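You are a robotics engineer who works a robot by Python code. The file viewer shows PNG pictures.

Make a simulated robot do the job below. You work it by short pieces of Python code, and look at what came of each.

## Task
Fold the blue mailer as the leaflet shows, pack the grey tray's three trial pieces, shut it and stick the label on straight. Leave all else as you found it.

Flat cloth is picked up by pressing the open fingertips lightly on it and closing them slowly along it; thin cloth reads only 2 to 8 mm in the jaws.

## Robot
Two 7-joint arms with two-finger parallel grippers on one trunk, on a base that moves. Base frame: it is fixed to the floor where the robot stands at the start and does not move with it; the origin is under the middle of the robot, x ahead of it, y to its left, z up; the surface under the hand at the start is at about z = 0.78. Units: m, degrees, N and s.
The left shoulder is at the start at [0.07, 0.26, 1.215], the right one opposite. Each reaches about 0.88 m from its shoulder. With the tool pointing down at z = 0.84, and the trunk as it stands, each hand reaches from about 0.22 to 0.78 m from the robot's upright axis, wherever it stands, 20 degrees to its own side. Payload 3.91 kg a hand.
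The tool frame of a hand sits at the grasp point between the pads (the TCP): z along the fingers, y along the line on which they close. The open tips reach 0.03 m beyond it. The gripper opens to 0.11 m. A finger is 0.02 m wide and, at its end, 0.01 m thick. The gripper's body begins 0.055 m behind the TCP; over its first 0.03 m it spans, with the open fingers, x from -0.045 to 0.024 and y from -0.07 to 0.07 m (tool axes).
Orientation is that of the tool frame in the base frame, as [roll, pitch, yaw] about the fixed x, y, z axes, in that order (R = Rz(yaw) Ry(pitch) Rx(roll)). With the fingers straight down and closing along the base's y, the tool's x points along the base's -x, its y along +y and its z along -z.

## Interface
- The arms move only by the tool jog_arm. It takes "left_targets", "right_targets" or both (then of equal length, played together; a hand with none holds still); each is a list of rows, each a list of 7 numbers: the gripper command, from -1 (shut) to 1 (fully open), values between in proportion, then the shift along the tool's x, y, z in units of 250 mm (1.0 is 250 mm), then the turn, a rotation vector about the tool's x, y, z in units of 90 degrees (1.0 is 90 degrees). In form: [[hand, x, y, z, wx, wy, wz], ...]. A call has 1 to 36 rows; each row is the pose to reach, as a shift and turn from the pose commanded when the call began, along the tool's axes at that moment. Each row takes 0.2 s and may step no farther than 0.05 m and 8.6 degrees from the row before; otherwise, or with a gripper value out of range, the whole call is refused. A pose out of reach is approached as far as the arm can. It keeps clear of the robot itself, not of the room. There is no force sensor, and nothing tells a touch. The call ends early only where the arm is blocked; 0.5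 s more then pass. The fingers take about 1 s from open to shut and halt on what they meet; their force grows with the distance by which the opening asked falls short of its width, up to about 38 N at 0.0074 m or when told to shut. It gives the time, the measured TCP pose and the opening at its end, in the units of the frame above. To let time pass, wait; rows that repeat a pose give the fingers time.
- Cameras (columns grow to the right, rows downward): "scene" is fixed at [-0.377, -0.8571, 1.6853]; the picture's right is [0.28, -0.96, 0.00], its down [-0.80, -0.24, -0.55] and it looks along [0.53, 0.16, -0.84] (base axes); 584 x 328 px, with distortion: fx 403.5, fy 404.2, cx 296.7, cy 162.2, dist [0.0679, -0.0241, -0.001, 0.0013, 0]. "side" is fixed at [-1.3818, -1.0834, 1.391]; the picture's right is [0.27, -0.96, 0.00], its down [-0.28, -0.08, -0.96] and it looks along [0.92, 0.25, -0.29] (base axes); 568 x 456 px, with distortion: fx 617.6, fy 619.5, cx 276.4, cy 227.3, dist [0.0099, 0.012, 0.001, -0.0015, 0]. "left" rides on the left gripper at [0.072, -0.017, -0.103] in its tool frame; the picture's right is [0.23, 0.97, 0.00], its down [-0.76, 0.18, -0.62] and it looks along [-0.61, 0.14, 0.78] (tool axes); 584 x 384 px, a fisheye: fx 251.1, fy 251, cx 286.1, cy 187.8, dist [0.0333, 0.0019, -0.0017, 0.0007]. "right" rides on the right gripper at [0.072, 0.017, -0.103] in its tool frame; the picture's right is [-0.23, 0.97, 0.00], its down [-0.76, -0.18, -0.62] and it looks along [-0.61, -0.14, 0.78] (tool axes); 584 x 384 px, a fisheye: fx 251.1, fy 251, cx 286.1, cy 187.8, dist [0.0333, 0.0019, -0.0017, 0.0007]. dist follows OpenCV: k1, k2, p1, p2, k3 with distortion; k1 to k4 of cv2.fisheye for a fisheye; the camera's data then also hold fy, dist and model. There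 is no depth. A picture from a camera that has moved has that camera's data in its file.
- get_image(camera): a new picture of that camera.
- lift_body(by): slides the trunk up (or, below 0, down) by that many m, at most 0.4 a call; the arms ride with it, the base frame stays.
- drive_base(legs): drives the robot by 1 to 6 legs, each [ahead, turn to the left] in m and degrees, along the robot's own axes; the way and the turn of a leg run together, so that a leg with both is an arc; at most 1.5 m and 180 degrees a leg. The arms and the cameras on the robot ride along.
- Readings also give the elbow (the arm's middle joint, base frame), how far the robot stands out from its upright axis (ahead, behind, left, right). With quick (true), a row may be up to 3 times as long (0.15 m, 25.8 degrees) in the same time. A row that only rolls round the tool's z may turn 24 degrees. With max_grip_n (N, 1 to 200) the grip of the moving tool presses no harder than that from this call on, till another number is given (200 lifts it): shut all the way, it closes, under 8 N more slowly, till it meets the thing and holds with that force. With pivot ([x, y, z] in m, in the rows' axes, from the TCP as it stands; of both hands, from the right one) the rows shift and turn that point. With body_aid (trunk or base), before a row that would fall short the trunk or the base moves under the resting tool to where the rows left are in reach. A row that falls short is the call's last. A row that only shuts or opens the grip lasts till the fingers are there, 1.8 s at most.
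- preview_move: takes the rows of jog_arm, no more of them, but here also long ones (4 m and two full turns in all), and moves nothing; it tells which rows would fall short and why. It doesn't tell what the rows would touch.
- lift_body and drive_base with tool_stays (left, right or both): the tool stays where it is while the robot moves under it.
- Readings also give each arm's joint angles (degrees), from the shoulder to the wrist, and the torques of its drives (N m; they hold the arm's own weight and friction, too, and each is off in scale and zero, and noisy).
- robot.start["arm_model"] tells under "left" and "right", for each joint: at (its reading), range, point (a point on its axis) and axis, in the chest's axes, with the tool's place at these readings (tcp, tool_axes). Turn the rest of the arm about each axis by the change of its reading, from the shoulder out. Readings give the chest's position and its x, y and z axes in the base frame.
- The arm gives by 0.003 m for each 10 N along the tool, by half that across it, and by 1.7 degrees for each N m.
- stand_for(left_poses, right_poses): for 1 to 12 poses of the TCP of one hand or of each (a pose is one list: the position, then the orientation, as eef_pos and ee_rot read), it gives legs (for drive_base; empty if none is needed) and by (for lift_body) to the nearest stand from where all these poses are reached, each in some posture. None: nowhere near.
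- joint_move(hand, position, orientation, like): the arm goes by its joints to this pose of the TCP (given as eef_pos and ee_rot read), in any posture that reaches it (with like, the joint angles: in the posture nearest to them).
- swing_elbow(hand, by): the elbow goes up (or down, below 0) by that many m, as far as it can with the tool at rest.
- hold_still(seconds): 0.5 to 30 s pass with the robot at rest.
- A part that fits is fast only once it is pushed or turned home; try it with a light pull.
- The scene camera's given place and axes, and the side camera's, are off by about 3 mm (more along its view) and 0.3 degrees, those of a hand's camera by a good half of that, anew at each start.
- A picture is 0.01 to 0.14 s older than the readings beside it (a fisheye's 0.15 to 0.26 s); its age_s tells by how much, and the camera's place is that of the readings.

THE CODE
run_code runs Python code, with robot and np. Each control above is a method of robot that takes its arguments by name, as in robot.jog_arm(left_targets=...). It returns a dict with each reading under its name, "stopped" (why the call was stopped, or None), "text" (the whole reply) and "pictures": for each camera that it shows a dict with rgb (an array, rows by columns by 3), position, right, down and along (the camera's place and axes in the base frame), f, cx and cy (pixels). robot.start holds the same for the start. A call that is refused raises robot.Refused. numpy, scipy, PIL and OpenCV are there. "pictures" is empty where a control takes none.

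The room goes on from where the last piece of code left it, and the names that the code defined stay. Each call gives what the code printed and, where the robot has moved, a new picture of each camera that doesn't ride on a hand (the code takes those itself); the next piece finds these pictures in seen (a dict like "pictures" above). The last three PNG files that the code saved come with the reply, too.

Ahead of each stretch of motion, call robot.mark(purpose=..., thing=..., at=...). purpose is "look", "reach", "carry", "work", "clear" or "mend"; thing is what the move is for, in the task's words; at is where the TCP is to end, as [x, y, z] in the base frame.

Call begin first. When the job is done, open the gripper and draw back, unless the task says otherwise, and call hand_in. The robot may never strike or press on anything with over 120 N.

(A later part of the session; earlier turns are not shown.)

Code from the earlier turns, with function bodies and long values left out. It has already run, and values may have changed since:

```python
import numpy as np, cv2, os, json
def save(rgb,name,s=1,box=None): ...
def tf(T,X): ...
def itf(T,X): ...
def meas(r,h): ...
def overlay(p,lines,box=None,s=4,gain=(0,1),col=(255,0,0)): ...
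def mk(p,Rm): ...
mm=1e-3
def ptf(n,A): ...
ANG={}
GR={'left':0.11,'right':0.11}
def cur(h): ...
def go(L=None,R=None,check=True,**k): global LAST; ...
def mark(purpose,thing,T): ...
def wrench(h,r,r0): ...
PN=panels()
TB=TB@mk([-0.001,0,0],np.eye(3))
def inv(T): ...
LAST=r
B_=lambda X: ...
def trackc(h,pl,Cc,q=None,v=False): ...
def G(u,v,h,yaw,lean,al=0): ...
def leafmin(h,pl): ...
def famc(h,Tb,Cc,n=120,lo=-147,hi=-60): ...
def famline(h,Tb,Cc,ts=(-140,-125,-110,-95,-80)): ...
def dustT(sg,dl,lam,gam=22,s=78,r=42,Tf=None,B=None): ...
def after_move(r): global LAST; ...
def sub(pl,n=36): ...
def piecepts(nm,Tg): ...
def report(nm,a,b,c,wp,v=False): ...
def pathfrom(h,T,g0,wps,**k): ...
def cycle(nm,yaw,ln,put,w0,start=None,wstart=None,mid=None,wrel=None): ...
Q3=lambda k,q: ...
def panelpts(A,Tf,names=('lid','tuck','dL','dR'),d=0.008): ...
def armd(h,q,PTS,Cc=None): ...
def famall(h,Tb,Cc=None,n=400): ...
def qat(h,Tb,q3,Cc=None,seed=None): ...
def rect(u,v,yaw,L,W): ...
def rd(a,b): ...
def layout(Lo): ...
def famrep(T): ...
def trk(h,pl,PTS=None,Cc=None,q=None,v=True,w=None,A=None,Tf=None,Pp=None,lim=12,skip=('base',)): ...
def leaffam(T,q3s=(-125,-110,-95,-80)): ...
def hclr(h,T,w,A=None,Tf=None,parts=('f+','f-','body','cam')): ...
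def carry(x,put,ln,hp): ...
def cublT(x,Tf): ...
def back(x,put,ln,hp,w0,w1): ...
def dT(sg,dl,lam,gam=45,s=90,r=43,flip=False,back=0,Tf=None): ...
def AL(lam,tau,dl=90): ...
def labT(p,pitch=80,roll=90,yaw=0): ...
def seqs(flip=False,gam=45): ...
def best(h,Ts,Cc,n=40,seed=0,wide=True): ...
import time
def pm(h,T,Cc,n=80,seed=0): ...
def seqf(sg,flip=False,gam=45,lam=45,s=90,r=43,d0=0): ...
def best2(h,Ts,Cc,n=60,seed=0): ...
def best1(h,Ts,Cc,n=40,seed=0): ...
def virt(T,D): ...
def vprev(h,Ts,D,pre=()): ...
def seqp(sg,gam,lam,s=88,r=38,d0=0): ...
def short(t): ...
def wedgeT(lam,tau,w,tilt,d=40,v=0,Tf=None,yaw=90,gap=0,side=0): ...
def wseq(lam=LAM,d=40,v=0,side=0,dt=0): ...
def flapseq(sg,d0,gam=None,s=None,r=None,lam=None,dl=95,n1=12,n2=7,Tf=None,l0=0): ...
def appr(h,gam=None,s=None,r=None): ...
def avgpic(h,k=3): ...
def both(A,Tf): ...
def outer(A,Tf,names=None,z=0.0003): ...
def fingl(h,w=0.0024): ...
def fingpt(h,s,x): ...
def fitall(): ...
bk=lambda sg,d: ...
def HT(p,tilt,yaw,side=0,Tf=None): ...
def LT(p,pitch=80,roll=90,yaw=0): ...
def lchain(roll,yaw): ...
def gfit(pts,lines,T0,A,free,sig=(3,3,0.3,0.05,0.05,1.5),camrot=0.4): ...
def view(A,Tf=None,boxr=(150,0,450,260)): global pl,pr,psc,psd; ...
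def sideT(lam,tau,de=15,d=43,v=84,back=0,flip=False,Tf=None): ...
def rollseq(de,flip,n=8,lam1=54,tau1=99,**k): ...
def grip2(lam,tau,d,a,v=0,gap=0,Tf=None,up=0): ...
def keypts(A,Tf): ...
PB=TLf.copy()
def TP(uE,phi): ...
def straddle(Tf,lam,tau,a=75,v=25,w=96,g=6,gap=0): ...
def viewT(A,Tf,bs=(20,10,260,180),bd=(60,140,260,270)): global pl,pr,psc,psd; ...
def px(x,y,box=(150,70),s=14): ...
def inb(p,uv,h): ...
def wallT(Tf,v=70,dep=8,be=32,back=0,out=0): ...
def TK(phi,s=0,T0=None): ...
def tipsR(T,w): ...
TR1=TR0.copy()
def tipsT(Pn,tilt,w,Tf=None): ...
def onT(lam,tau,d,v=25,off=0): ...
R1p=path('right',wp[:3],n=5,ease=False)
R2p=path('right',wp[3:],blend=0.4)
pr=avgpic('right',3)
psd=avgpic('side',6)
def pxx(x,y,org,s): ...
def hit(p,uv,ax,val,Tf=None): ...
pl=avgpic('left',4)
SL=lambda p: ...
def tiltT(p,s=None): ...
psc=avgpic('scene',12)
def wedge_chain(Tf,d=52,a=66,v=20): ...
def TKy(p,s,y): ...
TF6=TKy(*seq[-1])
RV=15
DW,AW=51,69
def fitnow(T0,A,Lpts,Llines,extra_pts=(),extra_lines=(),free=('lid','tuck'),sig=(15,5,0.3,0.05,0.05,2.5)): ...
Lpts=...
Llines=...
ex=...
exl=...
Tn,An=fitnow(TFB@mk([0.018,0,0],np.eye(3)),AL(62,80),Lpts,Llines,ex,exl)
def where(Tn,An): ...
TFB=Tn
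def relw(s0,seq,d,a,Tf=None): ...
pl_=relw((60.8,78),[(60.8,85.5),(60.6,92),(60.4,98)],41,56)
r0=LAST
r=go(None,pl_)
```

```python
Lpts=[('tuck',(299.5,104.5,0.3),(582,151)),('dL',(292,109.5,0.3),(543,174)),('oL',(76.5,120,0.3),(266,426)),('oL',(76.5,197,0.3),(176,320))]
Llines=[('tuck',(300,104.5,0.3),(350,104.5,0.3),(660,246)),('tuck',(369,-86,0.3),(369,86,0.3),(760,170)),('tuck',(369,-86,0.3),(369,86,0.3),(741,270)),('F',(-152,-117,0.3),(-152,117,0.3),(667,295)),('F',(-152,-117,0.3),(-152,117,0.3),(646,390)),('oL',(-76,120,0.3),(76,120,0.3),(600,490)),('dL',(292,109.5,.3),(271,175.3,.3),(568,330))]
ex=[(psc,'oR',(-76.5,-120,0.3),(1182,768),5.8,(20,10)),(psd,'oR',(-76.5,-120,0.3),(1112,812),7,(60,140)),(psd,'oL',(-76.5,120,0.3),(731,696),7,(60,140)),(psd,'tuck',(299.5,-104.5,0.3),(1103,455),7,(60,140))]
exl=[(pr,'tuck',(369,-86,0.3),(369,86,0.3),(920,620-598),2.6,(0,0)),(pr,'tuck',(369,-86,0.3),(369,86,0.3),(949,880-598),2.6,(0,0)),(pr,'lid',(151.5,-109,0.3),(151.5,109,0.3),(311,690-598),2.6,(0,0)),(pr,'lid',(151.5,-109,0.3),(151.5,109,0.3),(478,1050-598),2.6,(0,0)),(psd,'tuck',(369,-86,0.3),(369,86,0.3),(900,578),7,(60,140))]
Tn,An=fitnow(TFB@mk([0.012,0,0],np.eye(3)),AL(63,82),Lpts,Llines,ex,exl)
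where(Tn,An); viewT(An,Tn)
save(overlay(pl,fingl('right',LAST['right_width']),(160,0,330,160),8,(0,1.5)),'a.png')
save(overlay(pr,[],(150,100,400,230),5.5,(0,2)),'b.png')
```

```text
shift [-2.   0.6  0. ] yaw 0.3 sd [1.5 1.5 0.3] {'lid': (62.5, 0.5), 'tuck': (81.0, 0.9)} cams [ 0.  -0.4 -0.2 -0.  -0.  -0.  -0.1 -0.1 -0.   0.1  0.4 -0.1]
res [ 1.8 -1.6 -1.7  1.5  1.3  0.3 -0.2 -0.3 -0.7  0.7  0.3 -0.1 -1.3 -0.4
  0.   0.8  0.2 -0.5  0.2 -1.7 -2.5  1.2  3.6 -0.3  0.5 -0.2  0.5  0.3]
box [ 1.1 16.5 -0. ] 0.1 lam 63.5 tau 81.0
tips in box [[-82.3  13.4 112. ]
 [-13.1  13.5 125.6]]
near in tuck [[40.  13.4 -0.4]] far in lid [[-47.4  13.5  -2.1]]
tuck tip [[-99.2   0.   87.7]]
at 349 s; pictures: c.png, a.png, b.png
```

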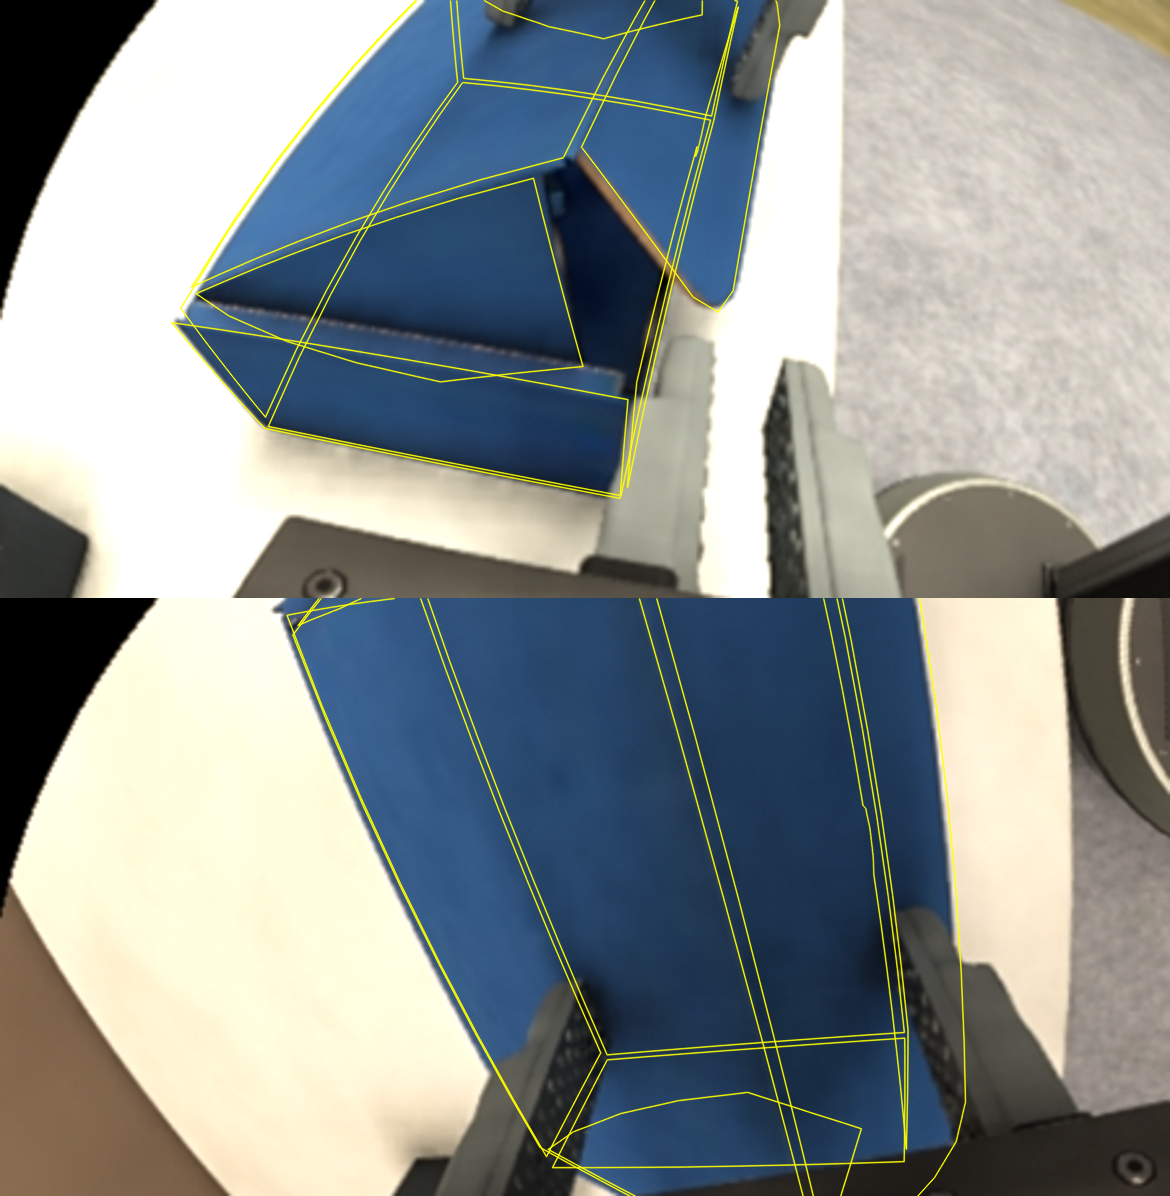

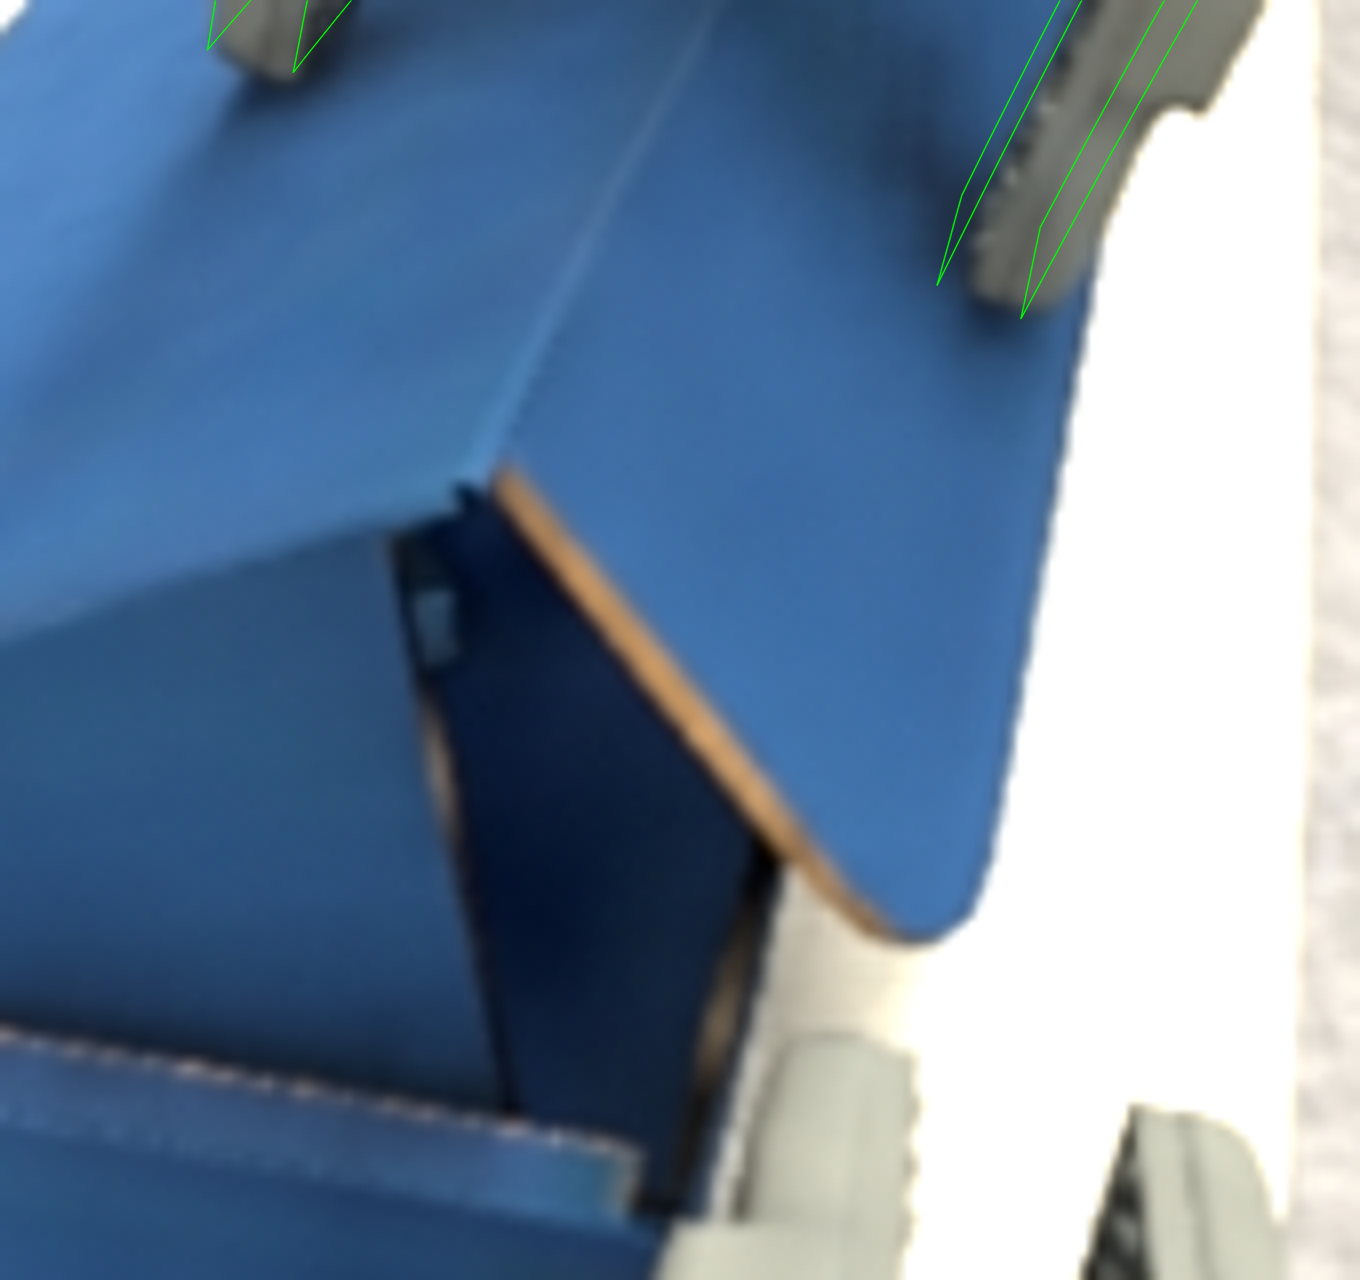

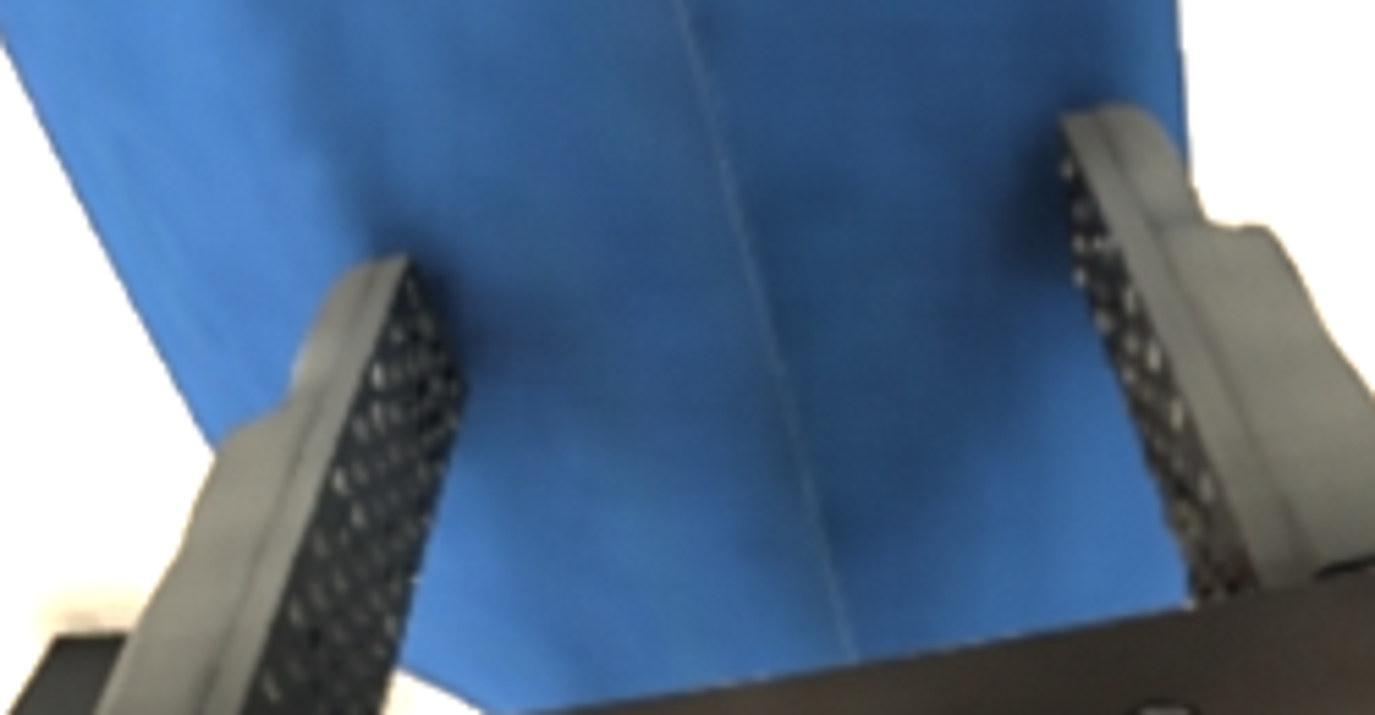

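```python
TFB=Tn; ANG.update(An)
def tips2(T,w):
    p=tipsR(T,w)[:2]*1e3; return np.array([p[0,0],p[0,2],p[1,0],p[1,2]])
def simw(S,P_,traj,sub_=40,rec=False):
    """S: state dict (arrays), P_: parameters, traj: list of tip positions (near u,h, far u,h) in the bench frame, mm"""
    S={k:v.copy() for k,v in S.items()}; rad=np.pi/180; out=[]
    for i in range(len(traj)-1):
        for j in range(sub_):
            tp=traj[i]+(traj[i+1]-traj[i])*min((j+1)/(sub_*0.8),1)
            nu,nh,fu,fh=tp[0]+P_['on'],tp[1]+P_['oh'],tp[2]+P_['of'],tp[3]+P_['oh']+P_['ofh']
            for it in range(2):
                l=S['l']*rad; a=(S['l']+S['t'])*rad; sl,cl_,sa,ca=np.sin(l),np.cos(l),np.sin(a),np.cos(a)
                hu,hh=S['x']+75.2,77.7; gu,gh=hu-148*sl,hh+148*cl_
                d=-(nu-gu)*sa+(nh-gh)*ca; gn=(nu-gu)*ca+(nh-gh)*sa-1.9
                s=-(fu-hu)*sl+(fh-hh)*cl_; gl=(fu-hu)*cl_+(fh-hh)*sl-1.9
                kc=P_['kc']; Nt=np.maximum(-gn,0)*kc*(d<70); Nl=np.maximum(-gl,0)*kc
                ft0=kc*(d-S['d0']); ft=np.clip(ft0,-P_['mu']*Nt,P_['mu']*Nt)     # along the panel, outward
                fl0=kc*(s-S['s0']); fl=np.clip(fl0,-P_['mu']*Nl,P_['mu']*Nl)
                Fu=-Nt*ca-ft*sa; Fh=-Nt*sa+ft*ca; Gu=-Nl*cl_-fl*sl; Gh=-Nl*sl+fl*cl_
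                V=np.maximum(P_['W']-Fh-Gh,0); kx=30; fx0=kx*(S['x']-S['x0']); fx=np.clip(fx0,-P_['mt']*V,P_['mt']*V)
                kf=300; mf0=kf*(S['l']-S['l0']); mf=np.clip(mf0,-P_['Mf'],P_['Mf'])
                Rx_=Fu+Gu-fx
                Rl_=(nu-hu)*Fh-(nh-hh)*Fu+(fu-hu)*Gh-(fh-hh)*Gu-P_['kl']*(S['l']-P_['ls'])-mf
                Rt_=(nu-gu)*Fh-(nh-gh)*Fu-P_['kt']*(S['t']-S['ts'])
                Jn=np.stack([np.stack([np.ones_like(l),-(nh-hh)*rad,-(nh-gh)*rad],-1),np.stack([0*l,(nu-hu)*rad,(nu-gu)*rad],-1)],1)
                Jf=np.stack([np.stack([np.ones_like(l),-(fh-hh)*rad,0*l],-1),np.stack([0*l,(fu-hu)*rad,0*l],-1)],1)
                def Kc(J,n_,t_,N,stick):
                    jn=np.einsum('ni,nij->nj',n_,J); jt=np.einsum('ni,nij->nj',t_,J)
                    return kc[:,None,None]*(jn[:,:,None]*jn[:,None]*np.where(N>0,1.3,0.3)[:,None,None]+jt[:,:,None]*jt[:,None]*np.where(stick,1,0.3)[:,None,None])
                K_=Kc(Jn,np.stack([ca,sa],-1),np.stack([-sa,ca],-1),Nt,(ft==ft0)&(Nt>0))+Kc(Jf,np.stack([cl_,sl],-1),np.stack([-sl,cl_],-1),Nl,(fl==fl0)&(Nl>0))
                K_[:,0,0]+=np.where(fx==fx0,kx,3); K_[:,1,1]+=(np.where(mf==mf0,kf,60)+P_['kl'])*rad; K_[:,2,2]+=P_['kt']*rad
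                dq=np.clip(np.linalg.solve(K_,np.stack([Rx_,Rl_*rad,Rt_*rad],-1)[...,None])[...,0],-.5,.5)
                S['d0']=d-ft/kc; S['s0']=s-fl/kc; S['x0']=S['x']-fx/kx; S['l0']=S['l']-mf/kf
                S['x']=S['x']+dq[:,0]; S['l']=S['l']+dq[:,1]; S['t']=S['t']+dq[:,2]; S['ts']=np.maximum(S['ts'],0.61*(S['t']-22))
        S['d'],S['a'],S['Nt'],S['Nl'],S['gl']=d,148-s,Nt,Nl,gl
        if rec: out.append({k:v.copy() for k,v in S.items()})
    return (S,out) if rec else S
# the moves made so far
Tf3=TF6@mk([0.0005,0.0015,0],np.eye(3))
p3=[(tipsT(onT(51.5,52,51,RV,off=9),-5,107,Tf3),0.107),(tipsT(onT(51.5,52,51,RV,off=1),-5,107,Tf3),0.107),(tipsT(onT(54,55,51,RV),-5.3,107,Tf3),0.107),(tipsT(onT(56.5,58,51,RV),-5.6,107,Tf3),0.107)]+[grip2(l,t,51,69,RV,gap=-1.5,Tf=Tf3)[:2] for l,t in((58.5,63),(59,70),(58.5,76.5),(57.5,82.5),(56.5,88),(55.5,93),(55,98))]
def lagged(pl,w0,f=0.6):
    ws=[w0]+[w for _,w in pl]; o=[tips2(T,ws[i]*f+ws[i+1]*(1-f)) for i,(T,_) in enumerate(pl)]; return o+[tips2(*pl[-1])]*2
tr3=lagged(p3,0.107); tr4=[tr3[-1]]+lagged(pl_,p3[-1][1]); PL4=list(pl_)
rs=np.random.RandomState(0); N=3000; U=lambda a,b:rs.uniform(a,b,N)
P_=dict(mu=U(.35,1.2),mt=U(.3,.7),W=U(1.0,2.4),kc=U(2.5,6),kt=U(4.5,8),Mf=U(20,200),on=U(-3,1),of=U(-1,3),oh=U(-1.5,3),ofh=U(-1,2))
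P_['kl']=P_['kt']*U(.8,1.2); P_['ls']=52-P_['Mf']/P_['kl']*U(.7,1)
x0_=Tf3[0,3]*1e3; o=np.ones(N)
S0_=dict(x=x0_*o,x0=x0_*o,l=51.5*o,l0=51.5*o+P_['kl']*(51.5-P_['ls'])/300,t=52*o,ts=52*o,d0=50*o,s0=80*o)
t0=time.time(); S3_=simw(S0_,P_,tr3); S4_=simw(S3_,P_,tr4); print(time.time()-t0)
def chi(S,x,l,t,d): return ((S['x']-x)/2)**2+((S['l']-l)/.8)**2+((S['t']-t)/2)**2+((S['d']-d)/2)**2
c_=chi(S3_,-8.9,60.8,78,41)+chi(S4_,1.5,63,81,40); ix=np.argsort(c_)[:12]
for i in ix: print(round(c_[i],1),{k:round(float(v[i]),2) for k,v in P_.items()},[round(float(S3_[k][i]),1) for k in('x','l','t','d','a','Nl')],[round(float(S4_[k][i]),1) for k in('x','l','t','d','a','Nl','gl')])
```

```text
2.087510108947754
9.4 {'mu': 0.76, 'mt': 0.42, 'W': 1.18, 'kc': 4.76, 'kt': 5.46, 'Mf': 52.4, 'on': -1.38, 'of': -0.4, 'oh': -0.69, 'ofh': -0.72, 'kl': 4.97, 'ls': 42.46} [-10.8, 60.4, 80.0, 45.2, 59.3, 3.1] [2.1, 63.7, 79.7, 42.5, 48.0, 3.1, -0.6]
11.1 {'mu': 0.88, 'mt': 0.42, 'W': 2.29, 'kc': 4.97, 'kt': 7.62, 'Mf': 38.83, 'on': 0.8, 'of': -0.86, 'oh': 0.1, 'ofh': -0.14, 'kl': 6.34, 'ls': 47.16} [-9.9, 59.9, 80.9, 45.0, 57.4, 4.6] [1.3, 62.7, 83.4, 42.7, 47.7, 5.3, -1.1]
12.9 {'mu': 0.43, 'mt': 0.35, 'W': 1.66, 'kc': 5.0, 'kt': 4.68, 'Mf': 108.36, 'on': 0.54, 'of': -0.73, 'oh': 0.06, 'ofh': -0.85, 'kl': 5.04, 'ls': 34.23} [-11.6, 60.0, 82.8, 43.9, 59.4, 2.7] [0.8, 63.2, 83.5, 41.3, 48.6, 2.8, -0.6]
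16.7 {'mu': 0.5, 'mt': 0.63, 'W': 2.0, 'kc': 3.02, 'kt': 5.95, 'Mf': 49.21, 'on': -2.04, 'of': -0.91, 'oh': 1.35, 'ofh': -0.99, 'kl': 6.02, 'ls': 44.06} [-11.3, 59.5, 78.9, 46.0, 58.4, 1.5] [2.5, 63.1, 77.2, 43.1, 46.3, 1.5, -0.5]
17.0 {'mu': 0.66, 'mt': 0.58, 'W': 1.57, 'kc': 3.5, 'kt': 6.24, 'Mf': 44.51, 'on': -0.75, 'of': -0.77, 'oh': 1.74, 'ofh': -0.78, 'kl': 7.28, 'ls': 47.19} [-11.0, 59.1, 80.3, 46.1, 58.0, 2.5] [2.3, 62.6, 79.5, 43.2, 46.4, 2.6, -0.7]
17.0 {'mu': 0.44, 'mt': 0.38, 'W': 1.25, 'kc': 2.51, 'kt': 7.14, 'Mf': 147.8, 'on': -0.07, 'of': -0.87, 'oh': -0.86, 'ofh': -0.72, 'kl': 7.11, 'ls': 31.57} [-11.5, 59.9, 81.4, 45.4, 59.6, 3.8] [3.7, 63.9, 77.8, 42.3, 46.3, 3.3, -1.3]
17.7 {'mu': 0.71, 'mt': 0.64, 'W': 1.5, 'kc': 4.7, 'kt': 5.07, 'Mf': 26.54, 'on': 1.0, 'of': 0.9, 'oh': 0.08, 'ofh': 0.48, 'kl': 5.27, 'ls': 47.51} [-6.8, 60.3, 78.0, 45.9, 56.0, 1.9] [5.9, 63.5, 78.0, 43.4, 44.9, 2.0, -0.4]
17.9 {'mu': 0.9, 'mt': 0.34, 'W': 1.0, 'kc': 5.69, 'kt': 5.99, 'Mf': 93.37, 'on': -0.61, 'of': -0.78, 'oh': -0.7, 'ofh': -0.85, 'kl': 5.84, 'ls': 38.51} [-10.0, 60.8, 79.4, 44.2, 58.2, 4.4] [-2.3, 62.5, 86.9, 42.7, 51.6, 5.8, -1.0]
18.0 {'mu': 0.47, 'mt': 0.6, 'W': 1.18, 'kc': 5.81, 'kt': 5.9, 'Mf': 93.69, 'on': 0.42, 'of': -0.31, 'oh': 0.75, 'ofh': -0.34, 'kl': 5.81, 'ls': 39.17} [-11.5, 59.3, 83.0, 45.4, 59.1, 2.6] [2.7, 63.0, 81.0, 42.4, 46.8, 2.5, -0.4]
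18.5 {'mu': 0.51, 'mt': 0.63, 'W': 1.53, 'kc': 3.37, 'kt': 6.43, 'Mf': 68.97, 'on': -2.91, 'of': 0.46, 'oh': -1.41, 'ofh': -0.1, 'kl': 5.85, 'ls': 40.59} [-11.2, 60.1, 79.5, 47.3, 60.5, 2.1] [1.2, 63.3, 79.6, 44.5, 49.6, 2.2, -0.7]
18.6 {'mu': 0.64, 'mt': 0.61, 'W': 2.24, 'kc': 4.13, 'kt': 7.56, 'Mf': 50.85, 'on': 0.32, 'of': -0.82, 'oh': -0.49, 'ofh': 0.38, 'kl': 7.64, 'ls': 46.86} [-10.5, 59.9, 81.4, 45.5, 58.1, 3.1] [4.8, 63.8, 77.7, 42.7, 44.6, 2.6, -0.6]
18.8 {'mu': 1.08, 'mt': 0.31, 'W': 2.13, 'kc': 4.27, 'kt': 7.31, 'Mf': 27.07, 'on': 0.09, 'of': 0.97, 'oh': 1.58, 'ofh': -0.74, 'kl': 6.02, 'ls': 48.31} [-6.6, 59.9, 76.2, 46.8, 55.7, 4.1] [3.0, 62.1, 80.5, 44.5, 47.4, 5.3, -1.2]
at 349 s; pictures: none, as the robot has not moved
```

```python
def inbox(pl,Tf): return [(inv(Tf)@T,w) for T,w in pl]
p2=inbox([(TR1,0.0905)]*3+R1p,PB); p2b=inbox(R2p[:9],PB)
tr2=[tips2(*p2[0])]+lagged(p2,0.0905); tr2b=[tr2[-1]]+lagged(p2b,p2[-1][1])
LO=dict(mu=.35,mt=.25,W=1.0,kc=2.5,kt=4.5,Mf=15,on=-3,of=-2,oh=-2,ofh=-1.5,rk=.8,rl=.7,x2=-2,x3=-3)
HI=dict(mu=1.3,mt=.7,W=2.4,kc=6,kt=8,Mf=200,on=2,of=3,oh=3,ofh=2,rk=1.2,rl=1,x2=2,x3=2)
KY=list(LO); lo=np.array([LO[k] for k in KY]); hi=np.array([HI[k] for k in KY])
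def mkP(Z):
    P=dict(zip(KY,(lo+Z*(hi-lo)).T)); P['kl']=P['kt']*P['rk']; P['ls']=52-P['Mf']/P['kl']*P['rl']; return P
def ev(Z):
    P=mkP(Z); o=np.ones(len(Z))
    S=dict(x=P['x2'],x0=P['x2'],l=55*o,l0=55*o,t=96*o,ts=54*o,d0=57*o,s0=73*o)
    Sa=simw(S,P,tr2[:4],20); Sb=simw(Sa,P,tr2[3:],25); Sc=simw(Sb,P,tr2b,25)
    c=((Sa['x']-P['x2'])/1)**2+((Sa['l']-55)/.8)**2+((Sa['t']-95)/2)**2+((Sb['x']-P['x2'])/1.2)**2+((Sb['l']-56.3)/.8)**2+((Sb['t']-70.5)/2)**2+((Sc['x']-P['x2'])/1.5)**2
    S=dict(x=x0_+P['x3'],x0=x0_+P['x3'],l=51.5*o,l0=51.5*o+P['kl']*(51.5-P['ls'])/300,t=52*o,ts=52*o,d0=50*o,s0=80*o)
    S3=simw(S,P,tr3,30); S4=simw(S3,P,tr4,30)
    return c+chi(S3,-8.9,60.8,78,41)+chi(S4,1.5,63,81,40),S4,(Sa,Sb,Sc,S3)
rs=np.random.RandomState(1); Z=rs.rand(4000,len(KY)); c_,_,_=ev(Z); Z=Z[np.argsort(c_)[:600]]; c_=np.sort(c_)[:600]
t0=time.time()
for it in range(45):
    a_,b_=rs.randint(600,size=(2,600)); Zn=Z+0.3*(Z[a_]-Z[b_])*(rs.rand(*Z.shape)<.6)+rs.randn(*Z.shape)*.01; ok=((Zn>=0)&(Zn<=1)).all(1)
    cn,_,_=ev(np.clip(Zn,0,1)); acc=ok&(np.log(rs.rand(600))<(c_-cn)/2); Z[acc]=Zn[acc]; c_[acc]=cn[acc]
    if it%9==8:
        k=np.argsort(c_); Z[k[450:]]=Z[k[:150]]; c_[k[450:]]=c_[k[:150]]
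    if time.time()-t0>50: break
print(it,time.time()-t0,np.percentile(c_,[5,50,95]))
PP=mkP(Z); c_,S4p,Sx=ev(Z)
for k in KY: print(k,np.percentile(PP[k],[5,50,95]).round(2))
for S in Sx+(S4p,): print({k:np.percentile(S[k],[10,50,90]).round(1).tolist() for k in('x','l','t','d','a','Nt','Nl')})
```

```text
44 39.221094846725464 [12.08376342 16.53993729 22.32253713]
mu [0.42 0.65 0.84]
mt [0.28 0.49 0.67]
W [1.13 1.7  2.27]
kc [2.85 4.29 5.68]
kt [4.79 6.47 7.75]
Mf [ 51.54  83.93 132.79]
on [-0.53  1.28  1.94]
of [-1.84 -0.94  1.76]
oh [-0.72  0.7   2.28]
ofh [-1.27  0.01  1.49]
rk [0.84 1.   1.17]
rl [0.72 0.84 0.97]
x2 [-1.88 -0.99  0.12]
x3 [-2.84 -1.64  1.86]
{'x': [-1.6, -0.9, -0.0], 'l': [55.3, 55.9, 56.4], 't': [94.4, 95.4, 96.3], 'd': [51.9, 53.3, 55.1], 'a': [73.9, 75.0, 76.5], 'Nt': [3.9, 5.1, 5.8], 'Nl': [4.5, 6.1, 8.0]}
{'x': [-1.4, -0.6, 0.3], 'l': [56.9, 57.6, 58.0], 't': [68.4, 69.8, 71.2], 'd': [50.3, 51.5, 53.0], 'a': [72.0, 73.1, 74.7], 'Nt': [1.5, 2.0, 2.4], 'Nl': [0.0, 0.0, 0.0]}
{'x': [-1.5, -0.3, 0.9], 'l': [53.1, 54.4, 56.2], 't': [54.0, 54.1, 54.2], 'd': [18.8, 25.4, 30.2], 'a': [-20.5, -17.4, -13.5], 'Nt': [0.0, 0.0, 0.0], 'Nl': [0.0, 0.0, 0.0]}
{'x': [-10.0, -7.3, -5.7], 'l': [59.6, 60.3, 60.8], 't': [76.2, 78.1, 80.6], 'd': [44.0, 45.1, 46.2], 'a': [53.3, 55.3, 57.4], 'Nt': [2.9, 3.9, 4.5], 'Nl': [2.1, 2.9, 3.8]}
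{'x': [1.2, 2.6, 4.0], 'l': [62.2, 62.6, 63.1], 't': [79.9, 81.9, 83.7], 'd': [41.6, 42.9, 44.1], 'a': [44.6, 46.3, 48.2], 'Nt': [3.5, 4.6, 5.4], 'Nl': [2.5, 3.6, 4.8]}
at 349 s; pictures: none, as the robot has not moved
```

```python
def wp2tips(W):
    nu,nh,tl,w=W; return np.array([nu,nh,nu+w*np.cos(np.radians(tl)),nh+w*np.sin(np.radians(tl))])
t4=tr4[-1]; W0=np.array([t4[0],t4[1],np.degrees(np.arctan2(t4[3]-t4[1],t4[2]-t4[0])),np.hypot(t4[3]-t4[1],t4[2]-t4[0])]); print(W0)
def tipof(S): 
    l=np.radians(S['l']); a=np.radians(S['l']+S['t']); return 75.2-148*np.sin(l)-69.5*np.sin(a)+1.9*np.cos(a),77.7+148*np.cos(l)+69.5*np.cos(a)
def rollout(Ws,idx,S0,PP,W0,seed=0,nr=3,sub_=14,noise=1):
    """Ws: (C,K,4) candidates; idx: ensemble members"""
    C,K,_=Ws.shape; M=len(idx); rs=np.random.RandomState(seed)
    P={k:np.tile(v[idx],C) for k,v in PP.items()}; S={k:np.tile(v[idx],C) for k,v in S0.items()}
    E=np.cumsum(rs.randn(K,4,M)*np.array([.4,.4,.15,.25])[None,:,None],0)*noise
    Wk=[np.tile(W0[:,None],(1,C*M))]+[np.repeat(Ws[:,k].T,M,1)+np.tile(E[k],(1,C)) for k in range(K)]
    rowsW=[Wk[0]]+[Wk[k]+(Wk[k+1]-Wk[k])*(j+1)/nr for k in range(K) for j in range(nr)]
    tr=[wp2tips(rowsW[0])]
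    for i in range(1,len(rowsW)):
        W=rowsW[i].copy(); wl=0.5*rowsW[i-1][3]+0.5*W[3]; t=wp2tips(W); e=(t[2:]-t[:2])/W[3]; dw=(wl-W[3])/2
        t[:2]-=e*dw; t[2:]+=e*dw; tr.append(t)
    tr.append(wp2tips(rowsW[-1]))
    Sf,rec=simw(S,P,tr,sub_,True); return Sf,rec,S
def costw(Ws,idx,S0,PP,W0,seed=0):
    C=len(Ws); Sf,rec,S=rollout(Ws,idx,S0,PP,W0,seed); c=0; worst=0
    for R_ in rec:
        u,h=tipof(R_); worst=np.maximum(worst,np.minimum(-70-u,84-h))
        c=c+np.maximum(R_['Nl']-16,0)*.3+np.maximum(R_['t']-116,0)*.3+np.maximum(R_['d']-62,0)*.3
    u,h=tipof(Sf)
    c=c+worst*2+np.maximum(h-70,0)+np.maximum(-68-u,0)+np.maximum(np.abs(Sf['x']-S['x'])-6,0)*.3+np.maximum(33-Sf['d'],0)+np.maximum(1-Sf['Nl'],0)
    c=c.reshape(C,-1); Wf=np.concatenate([np.tile(W0,(C,1,1)),Ws],1)
    return c.mean(1)+0.3*c.max(1)+0.01*np.abs(np.diff(Wf,axis=1)).sum((1,2))+np.maximum(-6-Ws[:,:,2],0).sum(1)
def geo_wp(x,l,t,d,a,press=0):
    l_=np.radians(l); a_=np.radians(l+t); hu,hh=x+75.2,77.7; gu,gh=hu-148*np.sin(l_),hh+148*np.cos(l_)
    n=np.array([gu-d*np.sin(a_)+1.9*np.cos(a_),gh+d*np.cos(a_)+1.9*np.sin(a_)]); s=148-a; f=np.array([hu-s*np.sin(l_)+(1.9-press)*np.cos(l_),hh+s*np.cos(l_)+(1.9-press)*np.sin(l_)])
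    e=f-n; return np.array([n[0],n[1],np.degrees(np.arctan2(e[1],e[0])),np.hypot(*e)])
mu_=np.array([geo_wp(2.6,61,80,43,88,-1),geo_wp(2.6,59,82,43,88,1),geo_wp(2.6,58,95,43,88,2),geo_wp(2.6,57,110,43,88,3),geo_wp(2.6,66,110,43,88,3)]); print(mu_.round(1))
def cem(mu_,sd_,S0,PP,W0,tmax=50,C=90,M=24,cf=None):
    rs=np.random.RandomState(3); t0=time.time(); it=0; n=len(PP['mu']); cov=np.diag(sd_.ravel()**2); cf=costw if cf is None else cf
    while time.time()-t0<tmax:
        Ws=rs.multivariate_normal(mu_.ravel(),cov,C).reshape(C,*mu_.shape); Ws[0]=mu_; Ws[:,:,3]=np.clip(Ws[:,:,3],30,109)
        c=cf(Ws,rs.choice(n,M,replace=False),S0,PP,W0,it); k=np.argsort(c)[:C//6]; D=(Ws[k]-mu_).reshape(len(k),-1)
        cov=0.75*cov+0.25*D.T@D/len(k); mu_=Ws[k].mean(0); it+=1
        if it%5==1: print(it,round(c[0],2),round(c[k].mean(),2))
    return mu_,np.sqrt(np.diag(cov)).reshape(mu_.shape)
mu1,sd1=cem(mu_,np.tile([2.5,2.5,1.5,2.5],(5,1)),S4p,PP,W0,55)
print(mu1.round(1))
def report(W,S0,PP,W0,nr=3):
    Sf,rec,S=rollout(W[None],np.arange(len(PP['mu'])),S0,PP,W0,99,nr=nr,sub_=30)
    for i,R_ in enumerate(rec):
        if i%nr==nr-1 or i==len(rec)-1:
            u,h=tipof(R_); print({k:np.percentile(v,[5,50,95]).round(0).astype(int).tolist() for k,v in dict(x=R_['x'],l=R_['l'],t=R_['t'],d=R_['d'],a=R_['a'],Nl=R_['Nl'],u=u,h=h).items()})
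    worst=np.max([np.minimum(-75-tipof(R_)[0],79-tipof(R_)[1]) for R_ in rec],0); print('hits wall',(worst>0).mean(),'in',((worst<=0)&(tipof(Sf)[1]<74)).mean()); return Sf
report(mu1,S4p,PP,W0);
```

```text
[-80.31814568 110.54106675  11.49261348  70.33417831]
[[-80.2 117.2  -4.2 107.2]
 [-77.6 121.7  -6.7 105.2]
 [-68.9 118.7  -5.5  96.2]
 [-57.8 116.8  -5.   85. ]
 [-62.3  95.1   4.   85. ]]
1 108.7 116.31
6 90.03 91.53
11 72.41 72.02
16 41.17 39.42
21 25.58 23.11
26 17.05 15.42
31 14.89 10.8
36 5.77 6.19
41 16.3 3.81
46 4.05 3.93
51 3.13 2.82
56 2.6 2.54
61 2.81 2.63
66 3.66 2.95
71 3.31 3.03
76 2.77 2.61
81 3.36 2.92
86 2.69 2.58
91 3.8 3.11
96 4.5 2.86
101 2.93 2.71
106 2.69 2.65
[[ -89.5  111.6    2.6  102.9]
 [-116.6  122.3   -2.1  105.9]
 [ -61.2  109.8   -0.5   95.2]
 [ -54.1  108.8   -0.9   86.9]
 [ -56.    85.3    8.6   86.8]]
{'x': [8, 10, 12], 'l': [65, 66, 66], 't': [60, 62, 65], 'd': [43, 44, 46], 'a': [61, 63, 66], 'Nl': [0, 0, 0], 'u': [-117, -116, -114], 'h': [94, 96, 98]}
{'x': [-3, 2, 9], 'l': [65, 66, 67], 't': [52, 52, 52], 'd': [55, 58, 62], 'a': [44, 50, 54], 'Nl': [1, 2, 3], 'u': [-123, -122, -121], 'h': [101, 107, 110]}
{'x': [16, 19, 26], 'l': [60, 62, 65], 't': [73, 85, 91], 'd': [39, 43, 47], 'a': [73, 80, 85], 'Nl': [3, 5, 8], 'u': [-107, -95, -88], 'h': [85, 89, 92]}
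{'x': [15, 19, 26], 'l': [61, 63, 67], 't': [80, 93, 100], 'd': [33, 38, 42], 'a': [72, 79, 84], 'Nl': [6, 9, 13], 'u': [-100, -87, -79], 'h': [77, 81, 85]}
{'x': [16, 20, 28], 'l': [70, 72, 75], 't': [79, 95, 102], 'd': [33, 38, 43], 'a': [70, 79, 84], 'Nl': [3, 7, 12], 'u': [-100, -83, -75], 'h': [52, 56, 60]}
{'x': [16, 20, 29], 'l': [70, 72, 75], 't': [78, 95, 102], 'd': [33, 38, 43], 'a': [69, 79, 84], 'Nl': [4, 7, 12], 'u': [-101, -83, -75], 'h': [52, 56, 60]}
hits wall 0.98 in 0.02
at 349 s; pictures: none, as the robot has not moved
```

```python
def rowsof(W0,Ws,step=4.):
    out=[W0]
    for W in Ws:
        a,b=wp2tips(out[-1]),wp2tips(W); n=max(1,int(np.ceil(max(np.hypot(*(a-b)[:2]),np.hypot(*(a-b)[2:]))/step))); A_=out[-1]
        out+=[A_+(W-A_)*(j+1)/n for j in range(n)]; 
    return out
def test(W0,Ws,S0,PP,err=None,show=True,sub_=30):
    S=S0; worst=-99; Wp=W0
    for W in Ws:
        tr=[wp2tips(w if err is None else w[:,None]+err) for w in rowsof(Wp,[W])]; Wp=W
        S,rec=simw(S,PP,tr+[tr[-1]],sub_,True)
        for R_ in rec: u,h=tipof(R_); worst=np.maximum(worst,np.minimum(-75-u,79-h))
        if show: print(W.round(1),' '.join('%s %d/%d/%d'%(k,*np.percentile(v,[5,50,95]).round()) for k,v in dict(x=S['x'],l=S['l'],t=S['t'],d=S['d'],a=S['a'],Nl=S['Nl'],u=u,h=h).items()))
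    print('hits wall %.2f in %.2f margin'%((worst>0).mean(),((worst<=0)&(h<74)).mean()),np.percentile(-worst,[5,50]).round(1)); return S
X0=2.6
REL=[geo_wp(X0,62,70,43,47,0)+[0,0,0,0],np.array([-98,128,0,92.]),np.array([-99,148,-3,104.]),np.array([-98,158,-4,108.])]
Srel=test(W0,REL,S4p,PP)
def plan(x,l0,lend=60,d0=57,d1=46,a0=70,a1=62,tend=108):
    n0=geo_wp(x,l0,52,d0,60); n1=geo_wp(x,l0,64,d0,a0)
    Ws=[np.array([n0[0],n0[1],-5,108.5]),np.array([n1[0],n1[1],-5,108.5])]
    for t in(69,78,87,96,103,tend):
        f=(t-69)/(tend-69); Ws.append(geo_wp(x,l0+.5+(lend-l0-.5)*f,t,d0-1+(d1-d0+1)*f,a0+(a1-a0)*f,0.8))
    Ws.append(geo_wp(x,66,tend,d1-3,a1-1,0.8)); return Ws
rs=np.random.RandomState(5); n=len(PP['mu']); err=rs.randn(4,n)*np.array([1.2,1.0,.4,.4])[:,None]
xm=np.median(Srel['x']); lm=np.median(Srel['l']); Sq=dict(Srel); Sq['x']=Sq['x0']=xm+rs.randn(n)*1.0; print(xm,lm)
test(REL[-1],plan(xm,lm),Sq,PP,err);
```

```text
[-86.1 119.8   5.3  75.9] x 5/7/10 l 62/63/64 t 59/64/68 d 41/43/44 a 39/42/45 Nl 0/0/1 u -117/-113/-110 h 102/104/106
[-98. 128.   0.  92.] x 5/7/10 l 61/61/62 t 52/53/54 d 51/53/55 a 43/46/49 Nl 0/0/1 u -120/-119/-118 h 118/120/122
[-99. 148.  -3. 104.] x 4/7/10 l 54/55/57 t 52/52/52 d 55/60/63 a 44/47/50 Nl 0/0/0 u -116/-113/-112 h 134/142/145
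[-98. 158.  -4. 108.] x 4/7/10 l 53/54/57 t 52/52/52 d 52/58/62 a 43/46/49 Nl 0/0/0 u -115/-112/-110 h 136/144/149
hits wall 0.00 in 0.00 margin [13.2 15. ]
6.769869189070656 54.36366386360842
[-93.5 149.7  -5.  108.5] x 5/7/8 l 53/54/57 t 52/52/56 d 51/56/61 a 53/56/59 Nl 0/0/0 u -115/-112/-109 h 137/144/147
[-89.4 138.5  -5.  108.5] x 5/7/8 l 53/54/57 t 57/63/67 d 50/55/60 a 63/65/69 Nl 0/0/0 u -113/-108/-104 h 128/132/134
[-86.6 133.3  -5.3 105.9] x 6/7/9 l 54/56/57 t 62/67/71 d 50/53/56 a 66/68/72 Nl 0/1/2 u -111/-107/-103 h 121/124/127
[-80.7 124.4  -0.7  97.1] x 6/8/12 l 55/57/58 t 70/76/80 d 49/52/55 a 62/66/70 Nl 0/2/4 u -106/-101/-97 h 109/113/116
[-74.1 117.2   3.7  88.1] x 6/8/14 l 56/57/59 t 78/85/89 d 48/51/53 a 59/64/68 Nl 2/4/6 u -101/-93/-89 h 99/103/106
[-67.  111.8   7.7  79.1] x 5/8/14 l 57/58/60 t 86/94/98 d 46/49/52 a 57/62/66 Nl 4/6/8 u -93/-84/-80 h 91/94/97
[-61.5 108.7  10.6  72.2] x 4/7/14 l 57/59/61 t 94/101/106 d 45/48/51 a 56/61/65 Nl 5/8/10 u -86/-77/-71 h 86/90/92
[-57.6 107.1  12.5  67.3] x 3/7/14 l 57/59/61 t 99/107/112 d 44/48/51 a 55/61/65 Nl 6/9/12 u -80/-71/-65 h 84/87/90
[-59.6  95.3  16.7  65.3] x 2/6/14 l 63/65/66 t 98/107/113 d 42/46/49 a 54/60/65 Nl 7/10/14 u -81/-71/-64 h 69/73/76
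hits wall 0.14 in 0.58 margin [-5.8  4. ]
at 349 s; pictures: none, as the robot has not moved
```

```python
def W2T(W,Tf=None):
    """bench-frame waypoint (near tip u,h, tilt, width) as a pose of the right hand"""
    Tf=TFB if Tf is None else Tf
    return tipsT([W[0]-Tf[0,3]*1e3,RV,W[1]],W[2],W[3],Tf),W[3]*mm
Ws=[REL[0],np.array([-93,123,2.5,84.]),REL[1],np.array([-98,138,-1.5,99.]),np.array([-97,148,-3.5,105.]),np.array([-94,157,-5,108.5])]
pl_=[W2T(W) for W in Ws]
mark('mend','tuck of the blue mailer',pl_[-1][0])
r=go(None,pl_)
viewT(AL(54.5,54),TFB@mk([0.005,0,0],np.eye(3)))
```

```text
preview: every row is in reach
t 350.4 stopped None chest z 1.3902
  left cmd [-102.5  172.2  121.3] err [-0.7 -0.3  0.9] rot [-0.   0.1  0.3] w 0.0141 q [  64.   33. -126.   73.   11.   34. -124.]
  right cmd [-37.6  31.4 182.1] err [0.2 0.7 1.3] rot [-0.  -0.1  0.1] w 0.1085 q [  82.  -13. -122.   47.  -64.   19.   65.]
at 350 s; pictures: scene, side, a.png, b.png, c.png
```

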